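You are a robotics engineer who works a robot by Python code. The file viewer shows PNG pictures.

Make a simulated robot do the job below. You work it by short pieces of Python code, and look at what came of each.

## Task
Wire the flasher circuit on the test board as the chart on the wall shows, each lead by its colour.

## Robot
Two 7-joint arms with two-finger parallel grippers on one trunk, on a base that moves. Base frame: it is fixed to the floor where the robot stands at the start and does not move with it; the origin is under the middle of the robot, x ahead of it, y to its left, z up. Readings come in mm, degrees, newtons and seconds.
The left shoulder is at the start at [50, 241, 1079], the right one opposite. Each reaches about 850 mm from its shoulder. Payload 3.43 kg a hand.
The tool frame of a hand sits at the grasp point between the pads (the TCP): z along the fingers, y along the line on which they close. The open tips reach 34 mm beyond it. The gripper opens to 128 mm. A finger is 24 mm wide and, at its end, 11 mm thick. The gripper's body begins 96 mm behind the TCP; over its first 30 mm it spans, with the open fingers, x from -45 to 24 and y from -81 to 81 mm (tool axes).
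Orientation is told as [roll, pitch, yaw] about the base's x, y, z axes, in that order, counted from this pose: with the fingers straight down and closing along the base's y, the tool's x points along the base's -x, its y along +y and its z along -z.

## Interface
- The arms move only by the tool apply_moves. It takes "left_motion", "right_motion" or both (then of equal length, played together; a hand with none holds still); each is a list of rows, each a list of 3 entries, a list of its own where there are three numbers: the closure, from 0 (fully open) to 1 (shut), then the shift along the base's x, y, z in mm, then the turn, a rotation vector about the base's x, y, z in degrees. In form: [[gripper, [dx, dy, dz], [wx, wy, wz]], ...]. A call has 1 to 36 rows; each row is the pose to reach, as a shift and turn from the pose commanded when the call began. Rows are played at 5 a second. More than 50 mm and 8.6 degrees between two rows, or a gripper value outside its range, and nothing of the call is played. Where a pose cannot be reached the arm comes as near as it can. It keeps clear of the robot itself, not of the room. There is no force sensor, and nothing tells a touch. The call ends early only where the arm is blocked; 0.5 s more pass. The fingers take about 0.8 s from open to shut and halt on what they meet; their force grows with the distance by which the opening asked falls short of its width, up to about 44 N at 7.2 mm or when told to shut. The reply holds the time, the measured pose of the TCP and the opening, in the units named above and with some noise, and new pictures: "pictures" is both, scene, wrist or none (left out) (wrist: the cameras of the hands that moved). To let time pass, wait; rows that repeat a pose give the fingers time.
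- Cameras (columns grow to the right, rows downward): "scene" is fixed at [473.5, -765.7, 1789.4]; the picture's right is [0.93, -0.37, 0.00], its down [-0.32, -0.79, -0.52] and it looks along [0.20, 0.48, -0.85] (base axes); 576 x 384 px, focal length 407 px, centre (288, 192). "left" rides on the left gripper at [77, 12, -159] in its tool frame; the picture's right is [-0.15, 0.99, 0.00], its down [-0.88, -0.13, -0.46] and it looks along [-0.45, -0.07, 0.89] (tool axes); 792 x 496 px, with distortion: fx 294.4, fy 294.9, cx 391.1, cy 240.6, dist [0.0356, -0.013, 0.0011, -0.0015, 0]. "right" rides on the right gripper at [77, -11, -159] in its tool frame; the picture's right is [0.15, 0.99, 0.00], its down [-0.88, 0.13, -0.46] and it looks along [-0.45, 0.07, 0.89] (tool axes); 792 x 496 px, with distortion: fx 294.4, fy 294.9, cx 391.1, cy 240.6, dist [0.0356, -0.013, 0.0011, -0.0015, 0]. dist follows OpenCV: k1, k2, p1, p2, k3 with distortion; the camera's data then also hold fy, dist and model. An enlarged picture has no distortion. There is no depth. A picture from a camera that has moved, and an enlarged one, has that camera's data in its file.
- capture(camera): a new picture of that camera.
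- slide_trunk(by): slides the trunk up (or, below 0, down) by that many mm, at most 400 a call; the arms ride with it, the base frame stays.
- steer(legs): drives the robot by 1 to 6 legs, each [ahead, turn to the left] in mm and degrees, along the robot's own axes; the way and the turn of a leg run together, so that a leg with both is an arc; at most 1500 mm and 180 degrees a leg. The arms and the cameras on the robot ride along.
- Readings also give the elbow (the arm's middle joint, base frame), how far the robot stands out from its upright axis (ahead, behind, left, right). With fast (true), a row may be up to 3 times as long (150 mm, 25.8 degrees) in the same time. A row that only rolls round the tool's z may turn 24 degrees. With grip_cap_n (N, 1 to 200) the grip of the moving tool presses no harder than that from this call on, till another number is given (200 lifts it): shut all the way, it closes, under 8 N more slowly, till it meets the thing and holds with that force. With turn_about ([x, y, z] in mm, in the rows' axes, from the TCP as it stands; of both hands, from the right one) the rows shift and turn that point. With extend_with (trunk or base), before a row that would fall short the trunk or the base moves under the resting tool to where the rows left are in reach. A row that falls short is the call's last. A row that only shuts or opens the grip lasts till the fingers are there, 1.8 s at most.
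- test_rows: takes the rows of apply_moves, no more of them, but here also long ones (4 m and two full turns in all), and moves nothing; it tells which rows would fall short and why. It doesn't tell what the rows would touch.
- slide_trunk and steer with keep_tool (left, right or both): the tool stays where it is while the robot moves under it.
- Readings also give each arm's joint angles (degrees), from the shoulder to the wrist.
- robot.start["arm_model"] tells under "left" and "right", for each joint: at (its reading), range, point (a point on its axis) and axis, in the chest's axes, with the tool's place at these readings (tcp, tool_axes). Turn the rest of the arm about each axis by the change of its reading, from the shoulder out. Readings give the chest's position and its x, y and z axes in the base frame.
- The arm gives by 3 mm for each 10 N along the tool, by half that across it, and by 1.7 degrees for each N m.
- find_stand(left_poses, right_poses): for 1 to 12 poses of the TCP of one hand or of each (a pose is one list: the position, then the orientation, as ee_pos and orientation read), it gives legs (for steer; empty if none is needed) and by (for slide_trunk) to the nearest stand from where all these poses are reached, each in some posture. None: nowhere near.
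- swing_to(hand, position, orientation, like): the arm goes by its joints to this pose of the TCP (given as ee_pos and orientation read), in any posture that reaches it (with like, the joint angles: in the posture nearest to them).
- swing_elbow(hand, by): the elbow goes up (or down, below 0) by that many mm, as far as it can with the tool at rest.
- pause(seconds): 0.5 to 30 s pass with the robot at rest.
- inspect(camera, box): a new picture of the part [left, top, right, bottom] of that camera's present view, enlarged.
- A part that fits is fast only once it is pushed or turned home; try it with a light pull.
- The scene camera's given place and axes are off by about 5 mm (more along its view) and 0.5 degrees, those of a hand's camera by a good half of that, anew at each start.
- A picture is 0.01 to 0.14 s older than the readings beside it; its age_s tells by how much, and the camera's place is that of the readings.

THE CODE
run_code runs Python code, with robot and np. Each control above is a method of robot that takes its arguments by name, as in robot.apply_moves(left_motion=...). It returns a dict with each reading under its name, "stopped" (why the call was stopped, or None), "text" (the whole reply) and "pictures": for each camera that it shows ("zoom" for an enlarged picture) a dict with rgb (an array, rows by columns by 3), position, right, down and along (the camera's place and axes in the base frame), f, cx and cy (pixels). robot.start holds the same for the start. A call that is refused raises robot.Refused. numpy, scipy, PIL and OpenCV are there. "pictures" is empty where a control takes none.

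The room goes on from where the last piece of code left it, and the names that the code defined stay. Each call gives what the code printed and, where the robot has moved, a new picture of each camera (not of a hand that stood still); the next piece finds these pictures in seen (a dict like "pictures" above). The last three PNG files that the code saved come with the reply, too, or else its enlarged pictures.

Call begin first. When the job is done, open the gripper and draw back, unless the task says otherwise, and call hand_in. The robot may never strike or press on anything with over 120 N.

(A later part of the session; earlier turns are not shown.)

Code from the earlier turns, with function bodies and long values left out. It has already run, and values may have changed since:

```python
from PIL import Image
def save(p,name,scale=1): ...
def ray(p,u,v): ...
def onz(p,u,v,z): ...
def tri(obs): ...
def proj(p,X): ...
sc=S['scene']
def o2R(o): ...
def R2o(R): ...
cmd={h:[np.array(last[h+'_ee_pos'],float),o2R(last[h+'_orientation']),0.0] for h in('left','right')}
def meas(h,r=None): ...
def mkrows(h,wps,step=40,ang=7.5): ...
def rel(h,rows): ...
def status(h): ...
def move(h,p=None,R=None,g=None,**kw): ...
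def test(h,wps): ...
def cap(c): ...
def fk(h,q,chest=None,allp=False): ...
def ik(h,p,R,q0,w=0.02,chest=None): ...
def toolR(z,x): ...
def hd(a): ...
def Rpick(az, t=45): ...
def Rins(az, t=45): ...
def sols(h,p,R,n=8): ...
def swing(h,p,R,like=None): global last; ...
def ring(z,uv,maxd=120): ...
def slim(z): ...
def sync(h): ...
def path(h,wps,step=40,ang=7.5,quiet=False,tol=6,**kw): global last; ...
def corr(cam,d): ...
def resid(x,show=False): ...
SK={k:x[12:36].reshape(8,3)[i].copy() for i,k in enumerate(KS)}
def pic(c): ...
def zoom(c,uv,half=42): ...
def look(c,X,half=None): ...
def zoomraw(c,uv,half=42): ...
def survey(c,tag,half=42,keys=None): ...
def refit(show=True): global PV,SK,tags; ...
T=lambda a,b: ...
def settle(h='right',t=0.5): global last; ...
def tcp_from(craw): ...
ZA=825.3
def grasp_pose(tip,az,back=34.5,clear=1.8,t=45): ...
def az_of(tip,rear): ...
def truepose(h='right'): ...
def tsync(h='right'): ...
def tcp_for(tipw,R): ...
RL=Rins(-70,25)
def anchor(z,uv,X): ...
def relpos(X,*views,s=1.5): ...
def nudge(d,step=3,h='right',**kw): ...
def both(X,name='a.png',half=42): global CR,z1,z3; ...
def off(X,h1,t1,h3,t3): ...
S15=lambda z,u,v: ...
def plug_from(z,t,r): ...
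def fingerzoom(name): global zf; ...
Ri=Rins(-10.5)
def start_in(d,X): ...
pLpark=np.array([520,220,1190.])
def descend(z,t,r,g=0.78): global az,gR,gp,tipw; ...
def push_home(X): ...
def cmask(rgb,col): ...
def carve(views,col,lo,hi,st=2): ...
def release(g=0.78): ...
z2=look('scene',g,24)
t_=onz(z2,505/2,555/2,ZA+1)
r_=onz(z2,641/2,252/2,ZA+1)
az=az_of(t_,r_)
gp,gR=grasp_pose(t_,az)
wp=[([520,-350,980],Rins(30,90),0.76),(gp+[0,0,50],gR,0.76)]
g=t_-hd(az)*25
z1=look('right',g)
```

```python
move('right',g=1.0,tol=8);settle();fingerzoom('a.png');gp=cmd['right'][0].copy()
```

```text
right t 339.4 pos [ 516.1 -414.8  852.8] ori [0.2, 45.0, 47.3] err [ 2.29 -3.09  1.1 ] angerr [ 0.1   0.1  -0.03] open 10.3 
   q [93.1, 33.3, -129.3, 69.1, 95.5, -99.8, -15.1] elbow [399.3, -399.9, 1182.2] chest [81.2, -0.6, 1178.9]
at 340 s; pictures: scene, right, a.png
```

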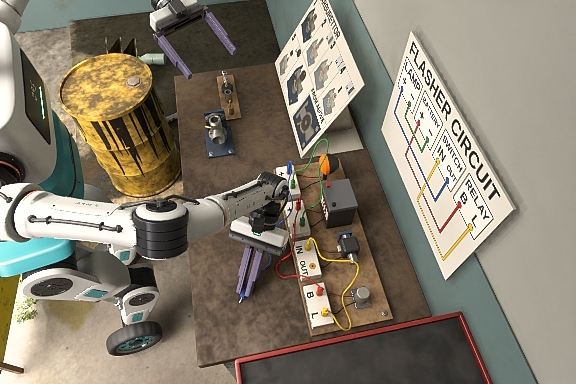

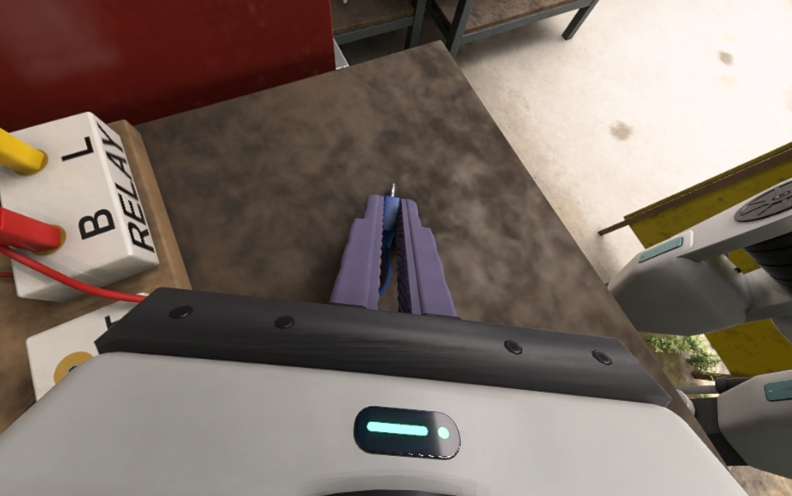

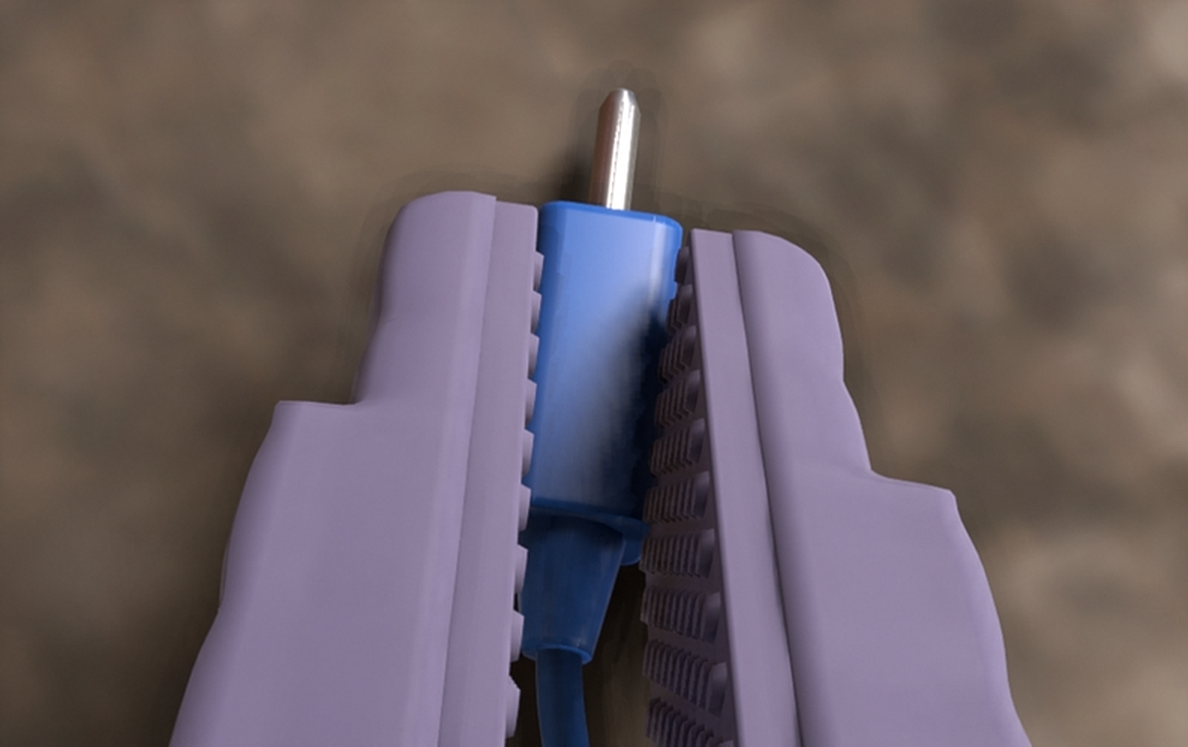

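```python
X=SK['OUT']
wp=[(gp+[12,12,50],gR,1),([565,-400,955],Rins(25,85),1),(tcp_for(X+[-60,12,65],Ri),Ri,1)]
test('right',wp+[(tcp_for(X+[0,0,-20],Ri),Ri,1)])
path('right',wp,step=25,ang=6,tol=8);settle()
save(zoom('scene',(290,225),80),'b.png',2)
```

```text
every row is in reach
right t 344.8 pos [ 586.9 -426.9  974.6] ori [-0.2, -45.1, -10.5] err [ 1.16 -1.9   0.23] angerr [-0.16 -0.07 -0.14] open 10.3 
   q [107.0, 86.6, -115.6, 121.7, 47.4, -54.3, 61.1] elbow [167.6, -550.0, 1183.3] chest [80.6, -0.1, 1181.2]
at 345 s; pictures: scene, right, b.png
```

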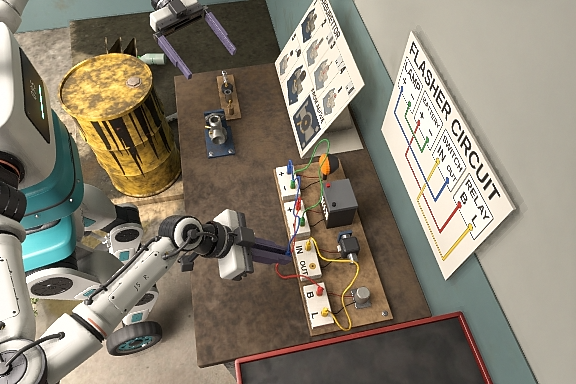

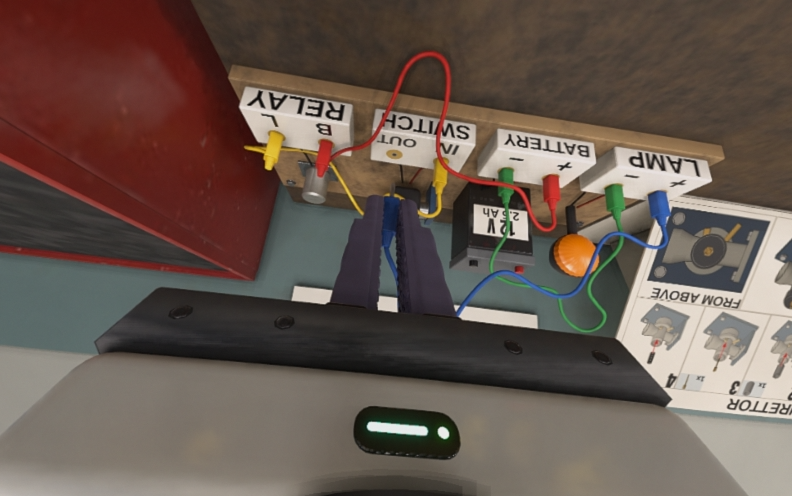

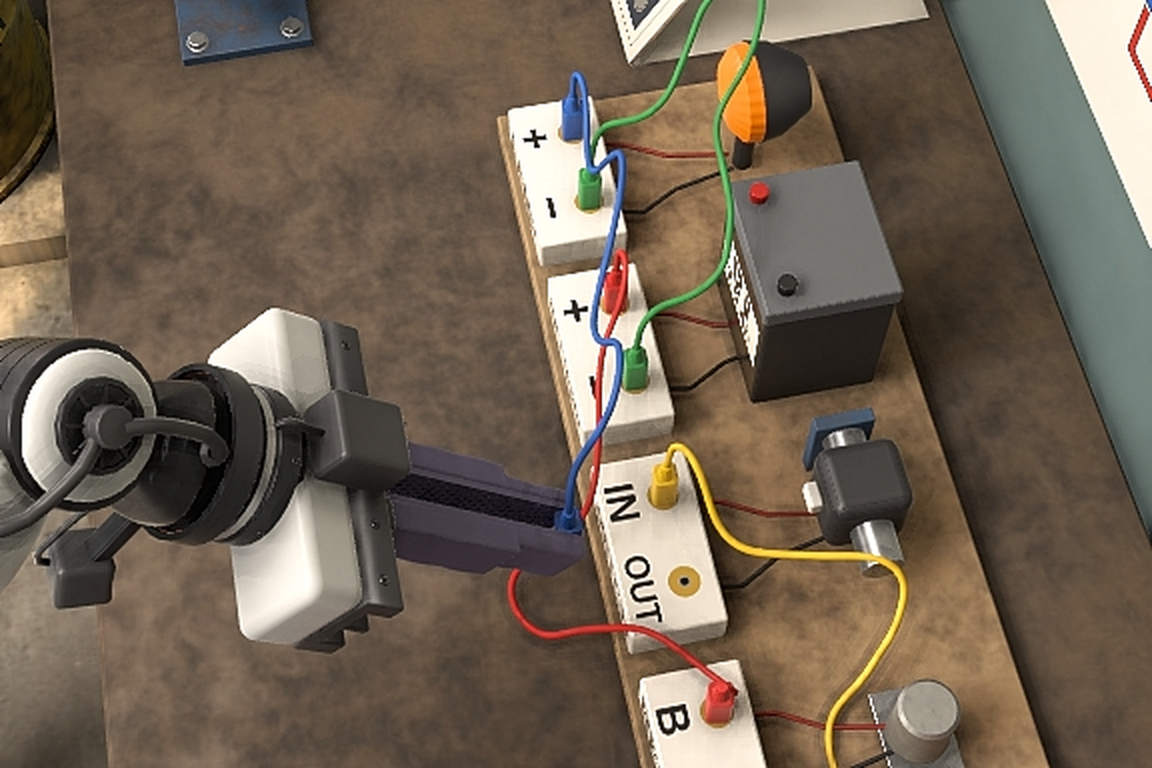

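```python
path('right',[(tcp_for(X+[-15,3,45],Ri),Ri,1),(tcp_for(X+[0,0,30],Ri),Ri,1),(tcp_for(X+[0,0,12],Ri),Ri,1)],step=12,tol=8);settle()
move('left',[570,-70,1100],Rins(-72,25),tol=12);settle('left')
both(X)
save(zoom('scene',(300,225),80),'b.png',2)
```

```text
right t 347.4 pos [ 648.7 -438.8  921.3] ori [-0.3, -45.0, -10.4] err [ 2.96 -1.8  -0.07] angerr [-0.21  0.04 -0.11] open 10.3 
   q [97.8, 74.5, -117.3, 105.5, 42.6, -42.8, 67.3] elbow [233.5, -534.8, 1187.6] chest [81.0, -0.7, 1186.4]
left t 349.5 pos [ 571.3  -69.9 1098.5] ori [-0.1, -65.1, -71.7] err [ 1.3  0.1 -1.5] angerr [-0.11  0.01  0.21] open 127.8 
   q [116.1, 31.6, -119.4, 108.4, -35.7, 5.9, 141.6] elbow [380.7, 388.2, 1295.4] chest [80.9, -0.3, 1186.3]
at 350 s; pictures: scene, right, left, a.png, b.png
```

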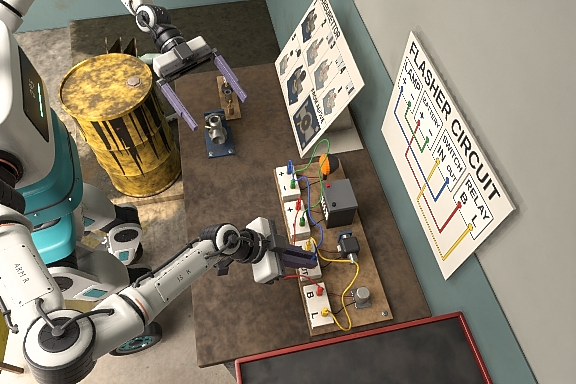

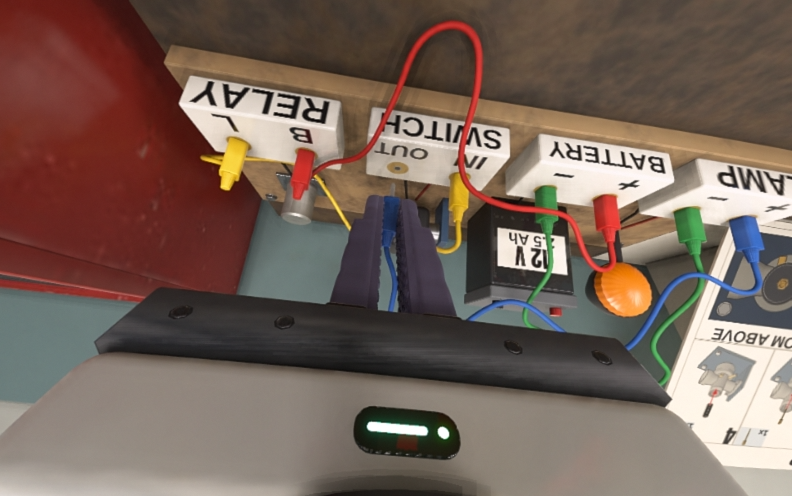

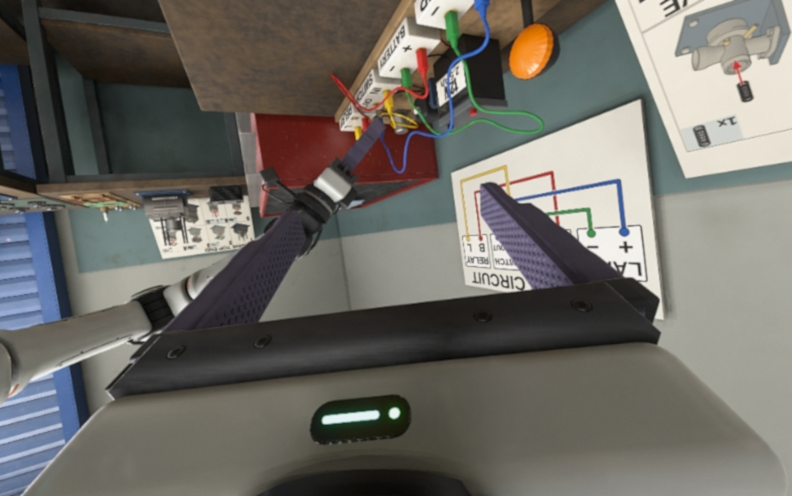

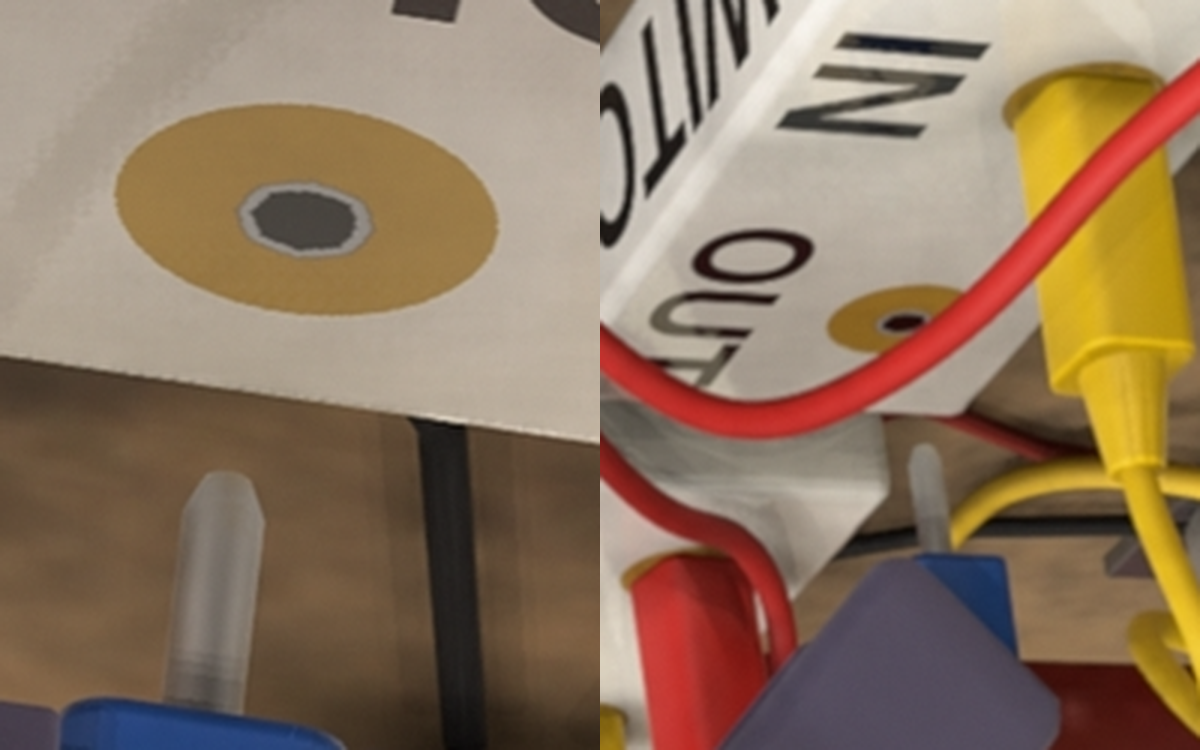

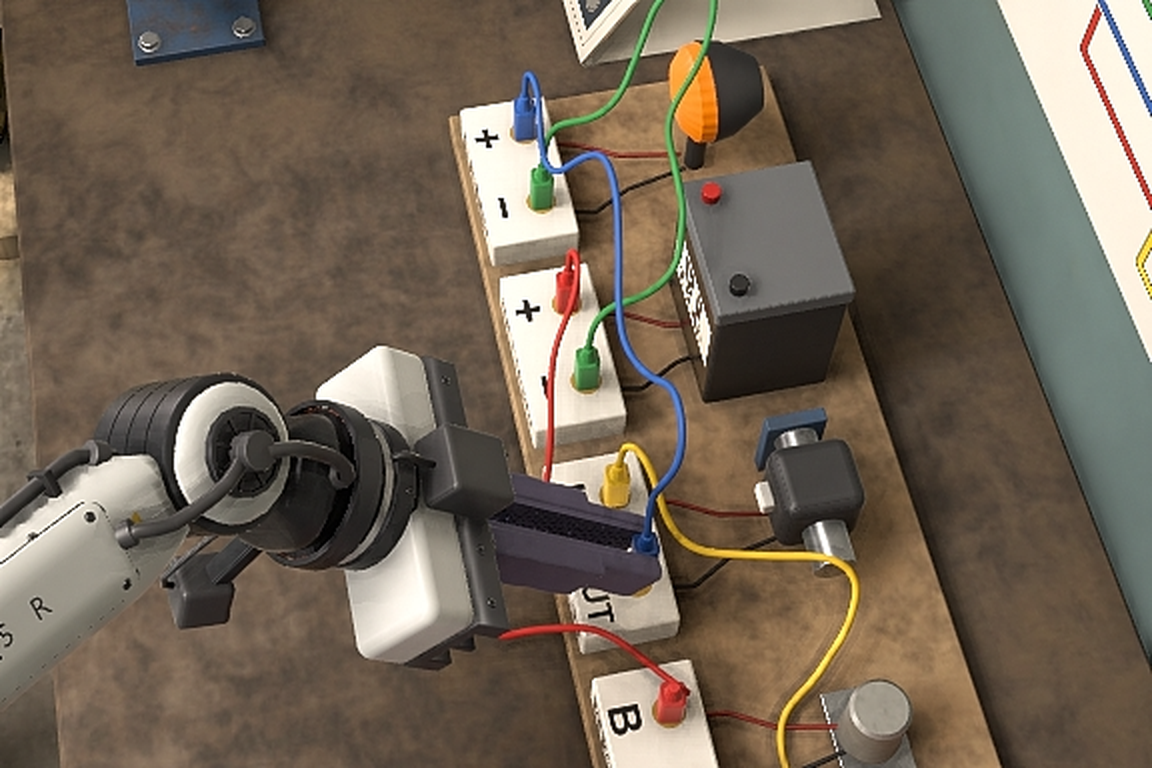

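```python
d,e=off(X,(305,219),(227,478),(903,323),(924,446));print(d,e)
nudge([-d[0],-d[1],3-d[2]],tol=8)
move('left',[570,-70,1175],Rins(-72,28),tol=12);settle('left')
both(X)
```

```text
[ 1.09 -2.19 12.06] [0.04 0.04]
right t 351.0 pos [ 644.6 -436.5  913. ] ori [-0.3, -45.0, -10.4] err [-0.05 -1.69  0.7 ] angerr [-0.21  0.04 -0.11] open 10.3 
   q [96.5, 74.3, -117.3, 105.6, 40.8, -42.4, 69.1] elbow [231.8, -536.7, 1188.1] chest [80.9, -0.7, 1186.4]
left t 352.3 pos [ 570.   -71.7 1173.4] ori [-0.1, -62.2, -71.9] err [ 0.  -1.7 -1.6] angerr [-0.2  -0.02  0.01] open 127.8 
   q [127.2, 30.2, -117.7, 104.7, -32.5, 16.7, 148.9] elbow [354.1, 382.5, 1340.6] chest [80.7, 0.9, 1182.5]
at 353 s; pictures: scene, right, left, a.png
```

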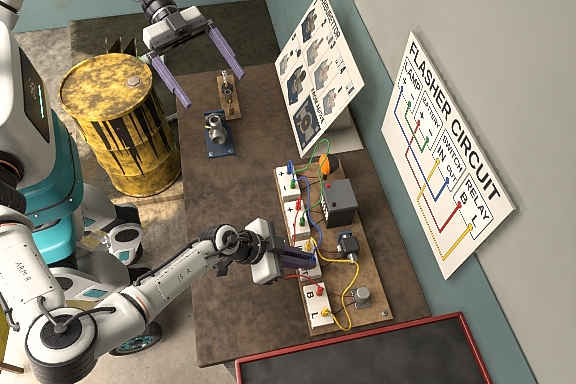

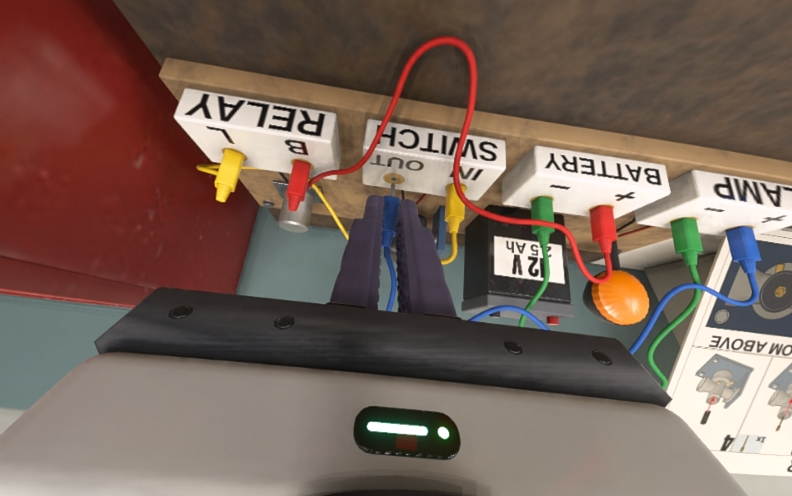

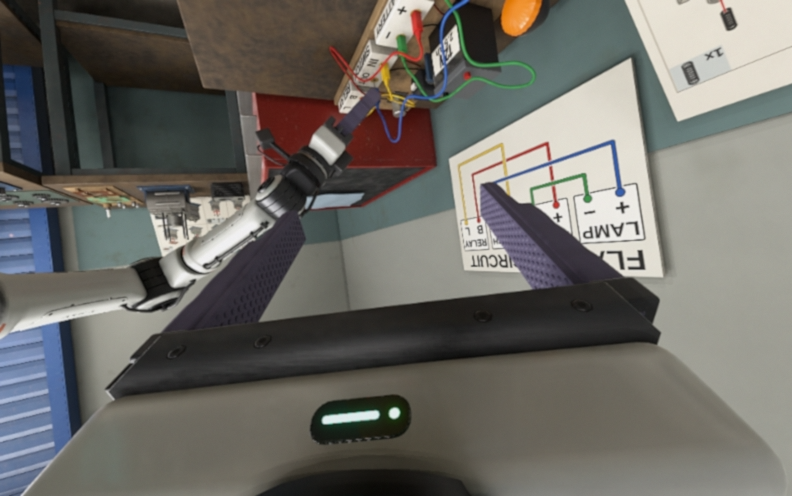

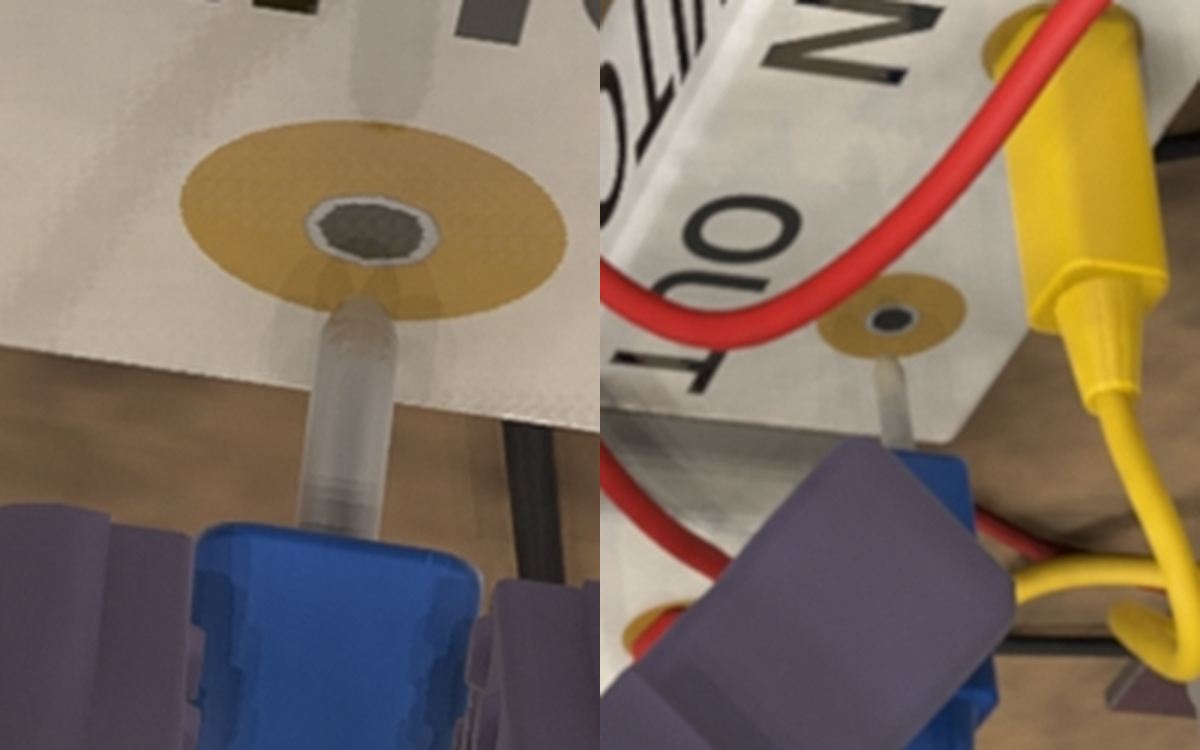

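```python
d,e=off(X,(372,231),(362,302),(891,319),(886,357));print(d,e)
d[:2]*=0.8
z0=start_in(d,X)
```

```text
[-1.14  0.04  4.14] [0.08 0.08]
right t 355.1 pos [ 646.2 -436.1  903.8] ori [-0.5, -45.2, -10.4] err [ 0.64 -1.25  1.34] angerr [-0.38 -0.13 -0.25] open 10.2 
   q [99.5, 73.0, -122.1, 105.0, 39.3, -41.2, 72.0] elbow [237.9, -532.6, 1191.4] chest [80.2, 0.9, 1182.6]
at 356 s; pictures: scene, right, a.png
```

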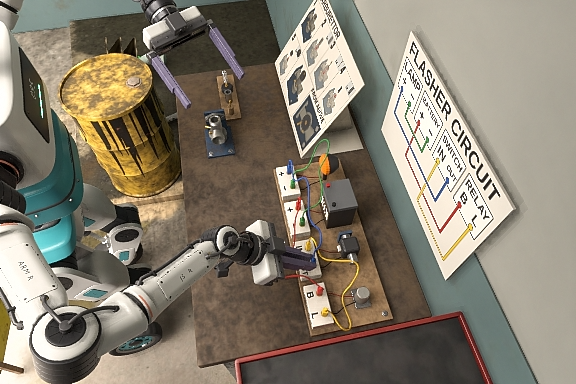

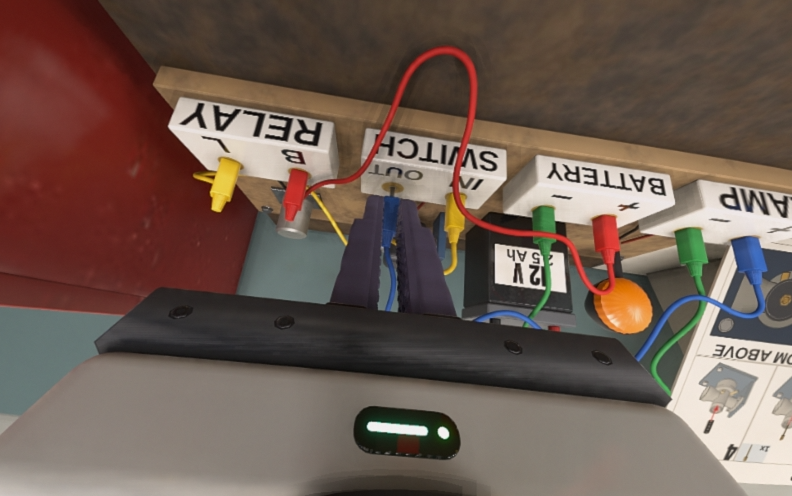

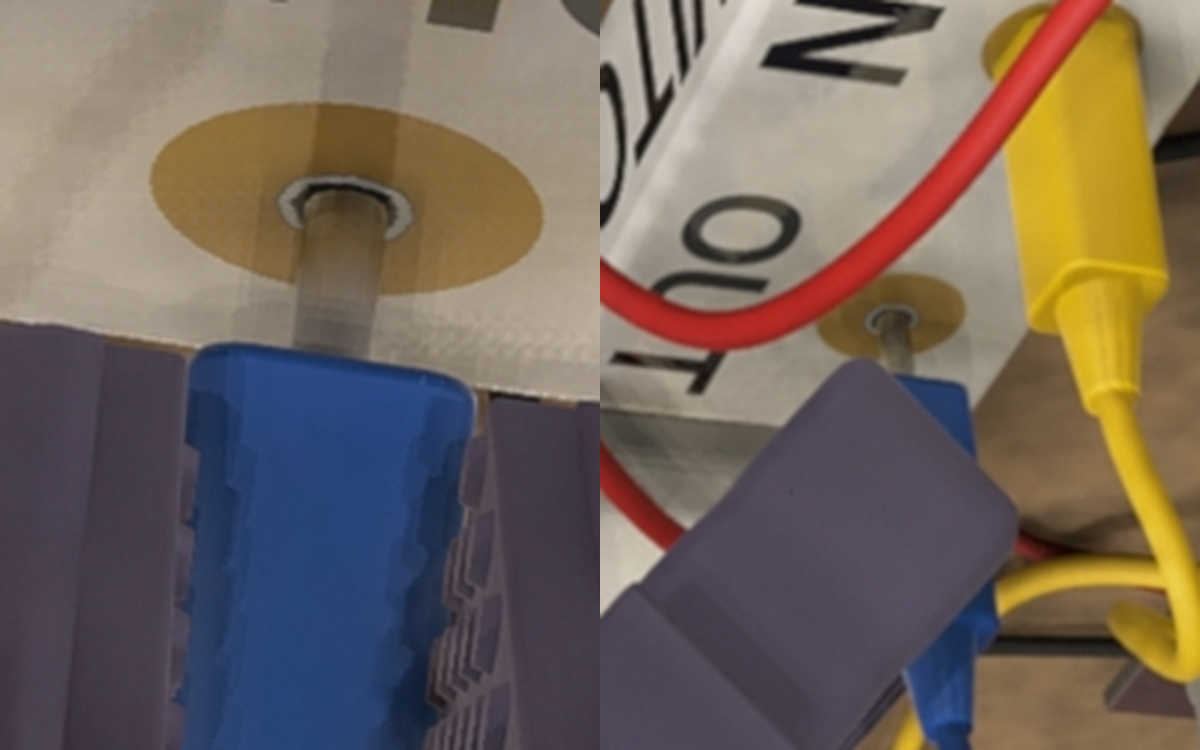

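```python
push_home(X)
```

```text
right t 357.6 pos [ 646.3 -436.   895. ] ori [-0.5, -45.6, -10.4] err [ 0.74 -1.15  6.04] angerr [-0.45 -0.53 -0.26] open 10.2 
   q [97.3, 72.7, -121.8, 104.4, 36.4, -40.0, 74.4] elbow [238.4, -531.3, 1187.7] chest [79.8, 0.9, 1182.0]
right t 358.9 pos [ 646.2 -436.1  894.9] ori [-0.5, -45.8, -10.2] err [ 0.64 -1.25  8.94] angerr [-0.49 -0.72 -0.06] open 10.2 
   q [97.0, 72.7, -121.7, 104.2, 36.3, -39.6, 74.5] elbow [238.4, -531.3, 1187.7] chest [78.3, 1.0, 1183.4]
right t 360.6 pos [ 646.7 -436.6  895. ] ori [-0.2, -44.7, -10.5] err [ 1.14 -1.75 -0.46] angerr [-0.08  0.32 -0.14] open 10.2 
   q [97.8, 72.6, -121.6, 104.1, 38.9, -40.2, 72.4] elbow [241.2, -532.6, 1189.5] chest [80.5, 0.5, 1181.4]
at 361 s; pictures: scene, right, a.png, b.png
```

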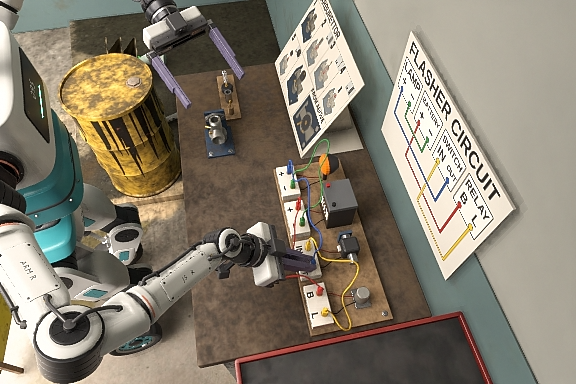

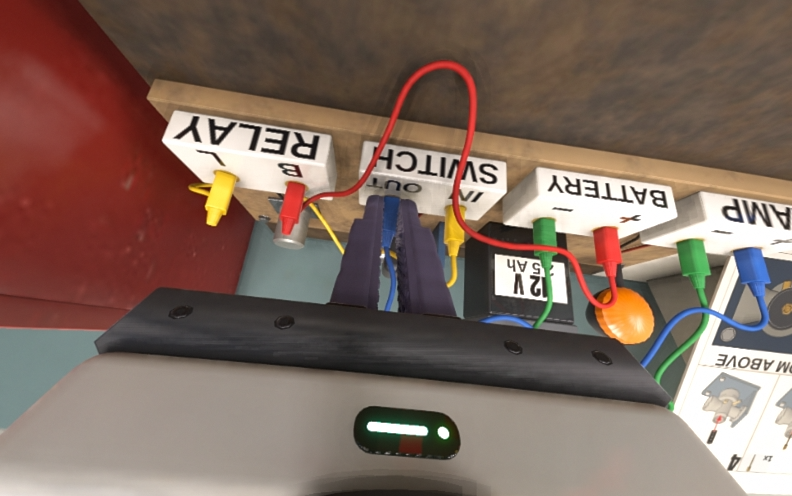

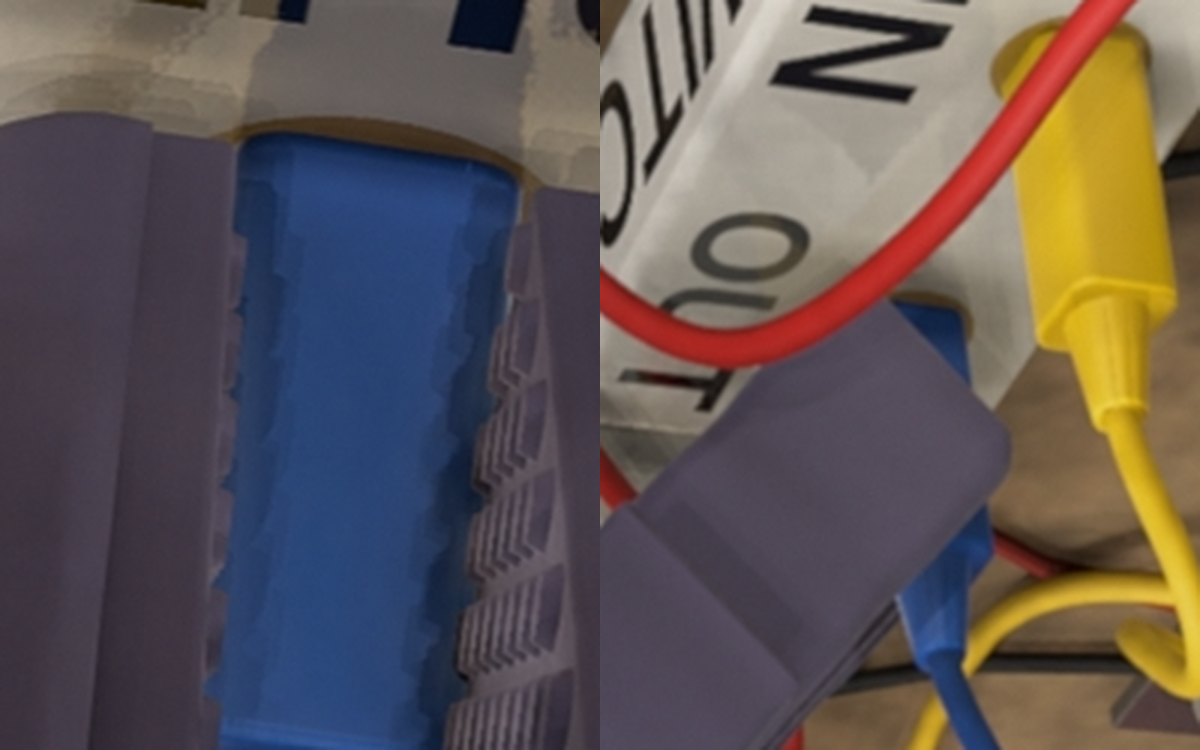

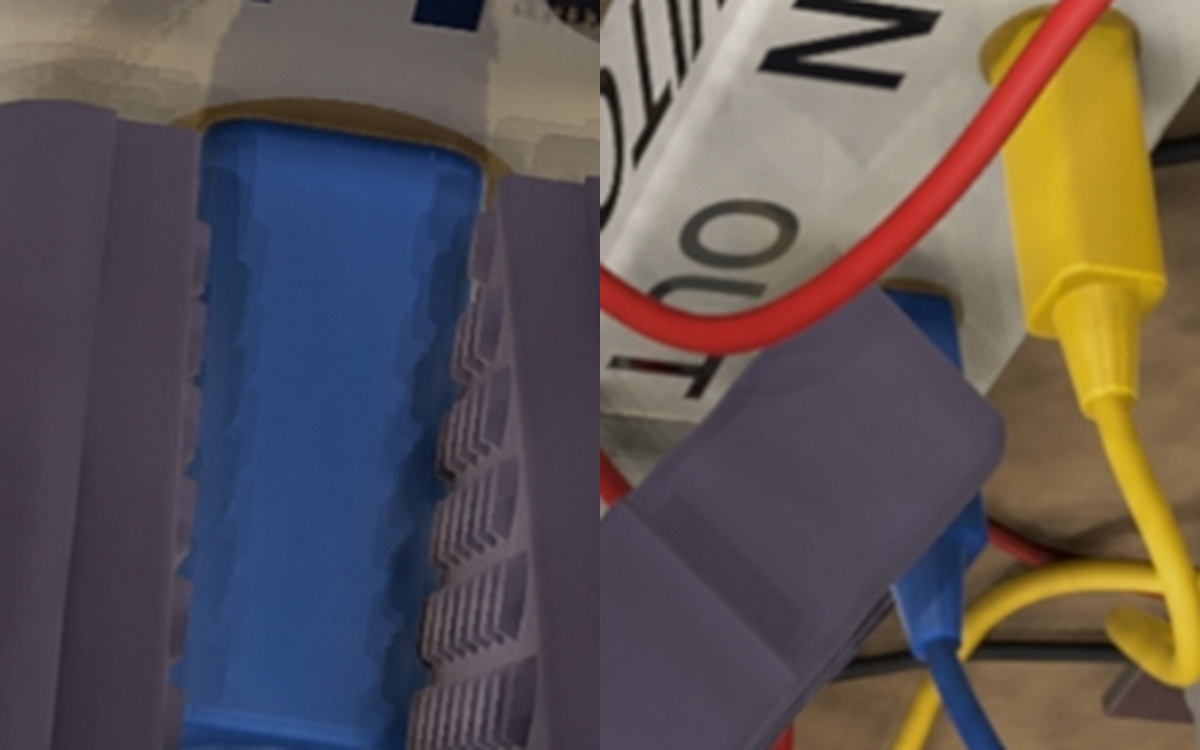

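```python
nudge([0,0,-1.5]);release(0.8)
move('left',pLpark,RL,tol=12)
move('right',[540,-345,985],Rins(-10.5,40),tol=8);move('right',g=0.0,tol=8)
last=robot.pause(seconds=3)
def up(z,name,s=1.5): Image.fromarray(z['rgb'][::-1,::-1]).resize((int(792*s),int(496*s)),Image.LANCZOS).save(name)
up(look('right',(SK['Lm']+SK['Bp'])/2+[0,0,15],72),'a.png')
up(look('right',(SK['OUT']+SK['B'])/2+[0,0,15],72),'b.png')
save(zoom('scene',(320,235),105),'c.png',2)
```

```text
right t 361.6 pos [ 646.7 -436.5  895. ] ori [-0.3, -44.7, -10.4] err [ 1.14 -1.65  1.04] angerr [-0.15  0.33 -0.11] open 10.2 
   q [97.6, 72.5, -121.6, 104.0, 38.6, -40.3, 72.7] elbow [238.9, -529.6, 1188.3] chest [80.1, 0.5, 1181.6]
right t 365.0 pos [ 597.9 -426.7  945.3] ori [-0.3, -44.8, -10.4] err [ 1.01 -0.87  1.84] angerr [-0.17  0.24 -0.11] open 25.3 
   q [103.4, 83.1, -118.2, 118.1, 42.7, -50.0, 65.9] elbow [185.6, -548.8, 1183.7] chest [80.7, 0.5, 1181.5]
left t 367.6 pos [ 519.6  219.2 1189.8] ori [0.0, -65.0, -70.4] err [-0.4 -0.8 -0.2] angerr [-0.  -0.  -0.4] open 127.8 
   q [131.8, 81.6, -115.3, 110.9, -32.3, 55.0, 128.9] elbow [180.5, 546.2, 1218.5] chest [80.6, 0.3, 1181.6]
right t 368.7 pos [ 542.7 -347.2  987.2] ori [-0.3, -49.8, -10.3] err [ 2.7 -2.2  2.2] angerr [-0.15  0.23 -0.03] open 25.3 
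   q [102.6, 83.8, -114.2, 139.6, 32.2, -67.1, 81.2] elbow [182.9, -548.0, 1186.6] chest [80.6, 0.5, 1181.5]
right t 369.8 pos [ 542.9 -348.4  986.4] ori [-0.3, -49.8, -10.4] err [ 2.9 -3.4  1.4] angerr [-0.15  0.23 -0.13] open 128.0 
   q [102.5, 83.7, -114.2, 139.4, 32.0, -66.9, 81.3] elbow [181.7, -546.3, 1185.8] chest [80.5, 0.5, 1181.6]
at 373 s; pictures: scene, right, left, a.png, b.png, c.png
```

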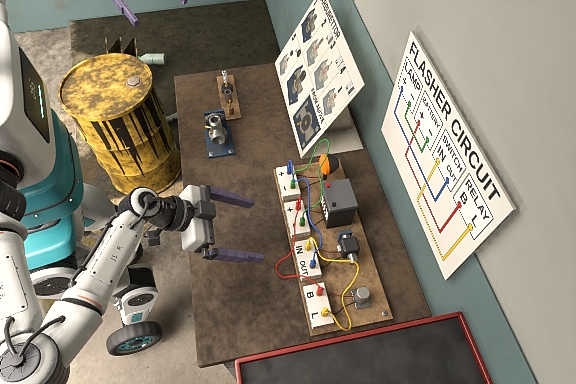

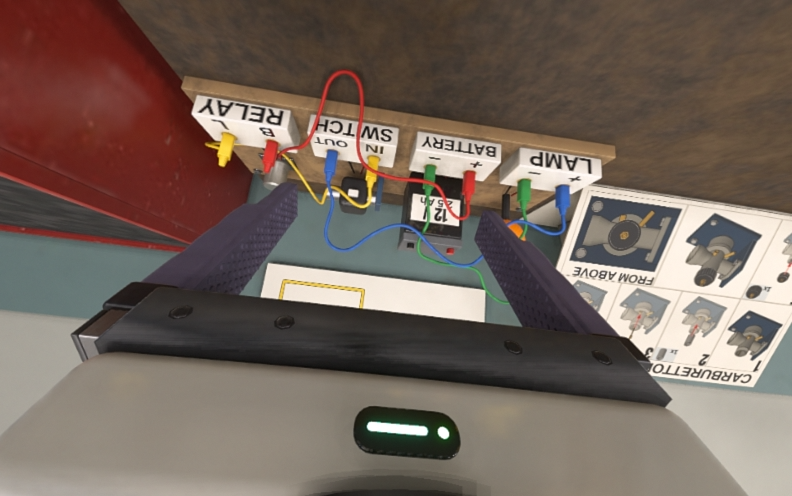

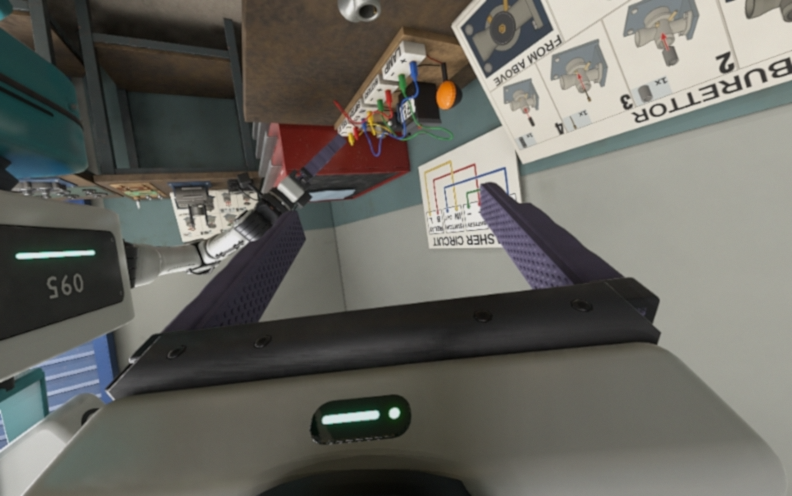

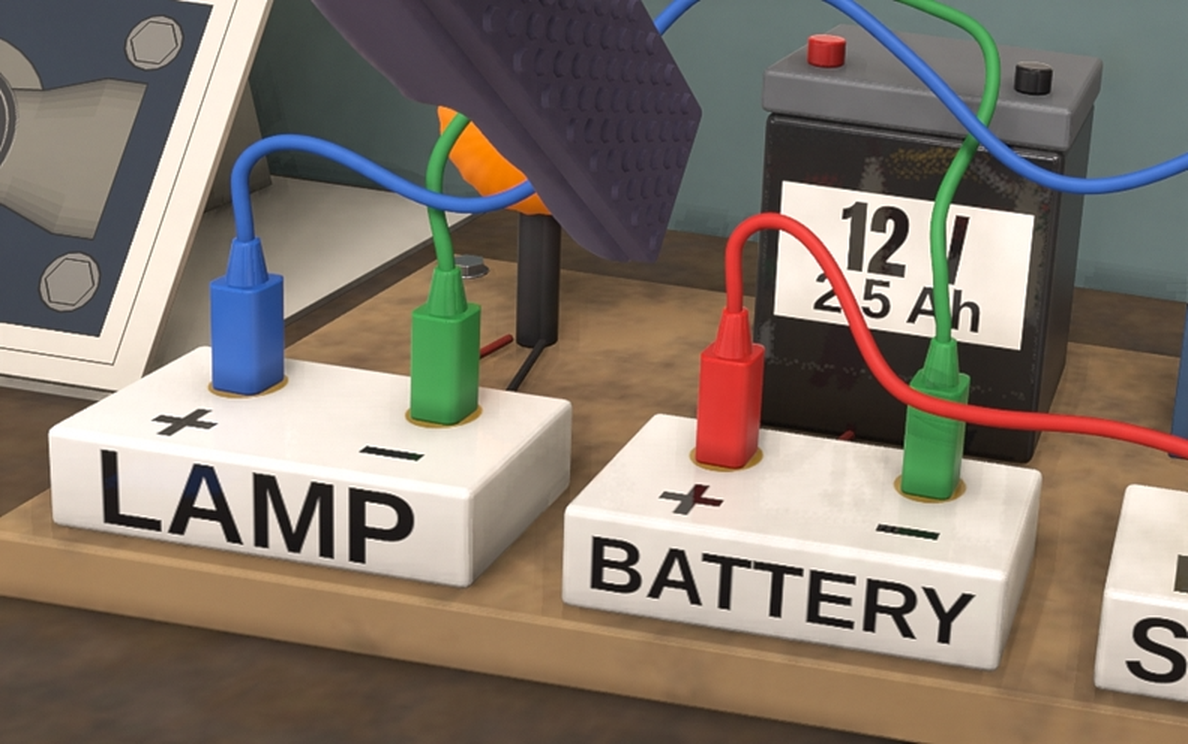

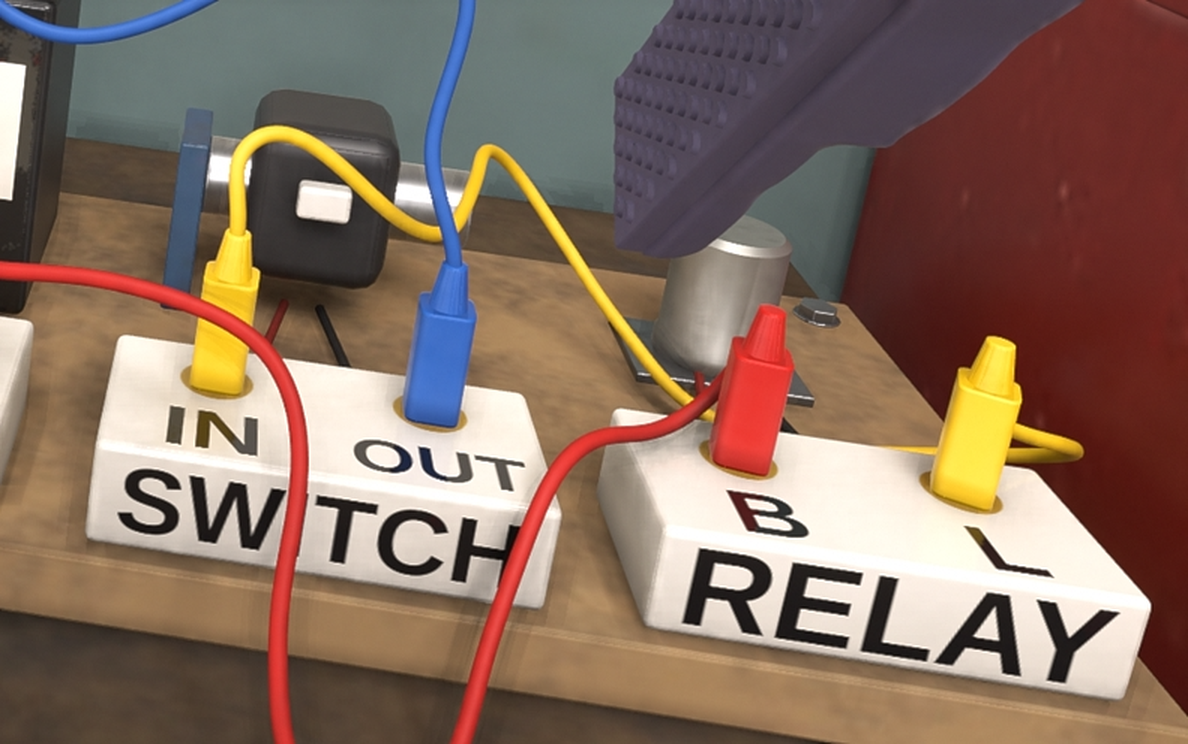

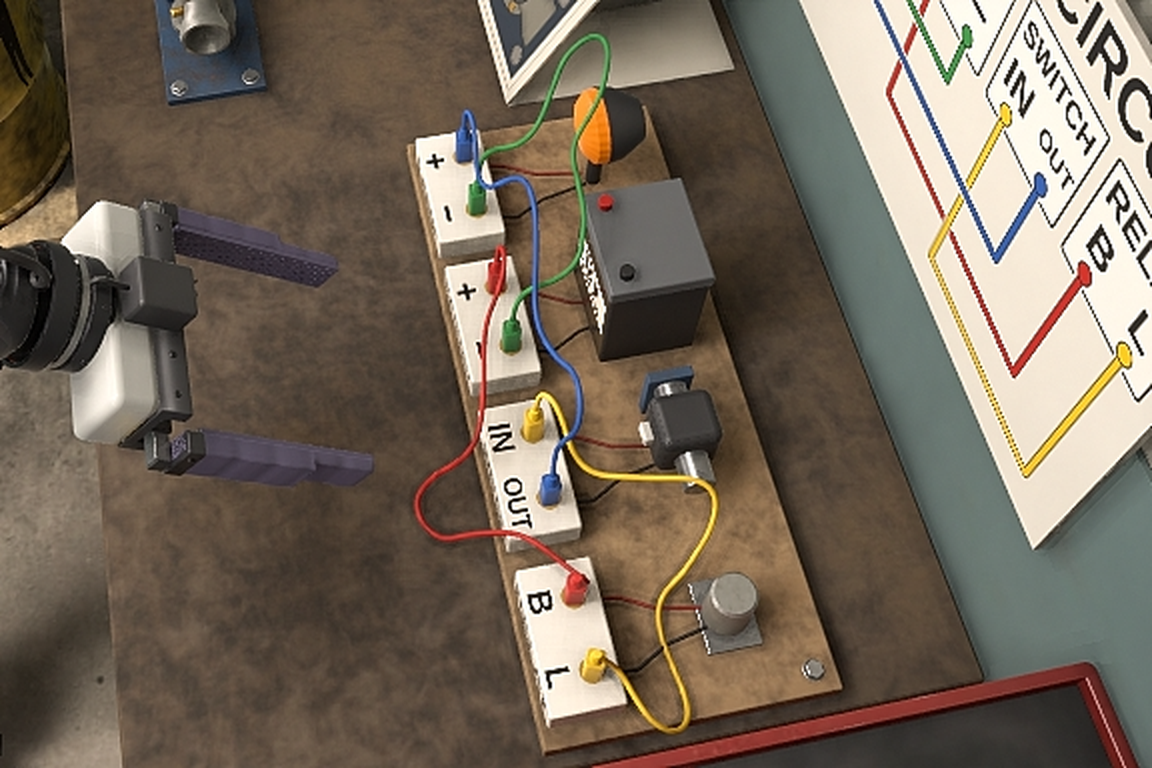

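```python
move('right',[520,-345,1130],Rins(-10.5,50),tol=10)
last=robot.pause(seconds=5)
up(look('left',np.array([930,-380,1080.]),55),'a.png',1.4)
now=robot.capture(camera='scene')['pictures']['scene']['rgb']
a=np.hstack([sc['rgb'][40:375,170:440],now[40:375,170:440]])
Image.fromarray(a).resize((int(540*2.3),int(335*2.3)),Image.LANCZOS).save('b.png')
save(zoom('scene',(332,303),26),'c.png',2)
```

```text
right t 374.2 pos [ 521.  -347.7 1129.8] ori [-0.4, -40.0, -10.4] err [ 1.  -2.7 -0.2] angerr [-0.3   0.06 -0.16] open 128.0 
   q [128.3, 79.9, -101.0, 132.2, 77.4, -86.8, 61.5] elbow [189.7, -544.0, 1227.9] chest [80.6, 0.3, 1181.1]
at 379 s; pictures: scene, right, a.png, b.png, c.png
```

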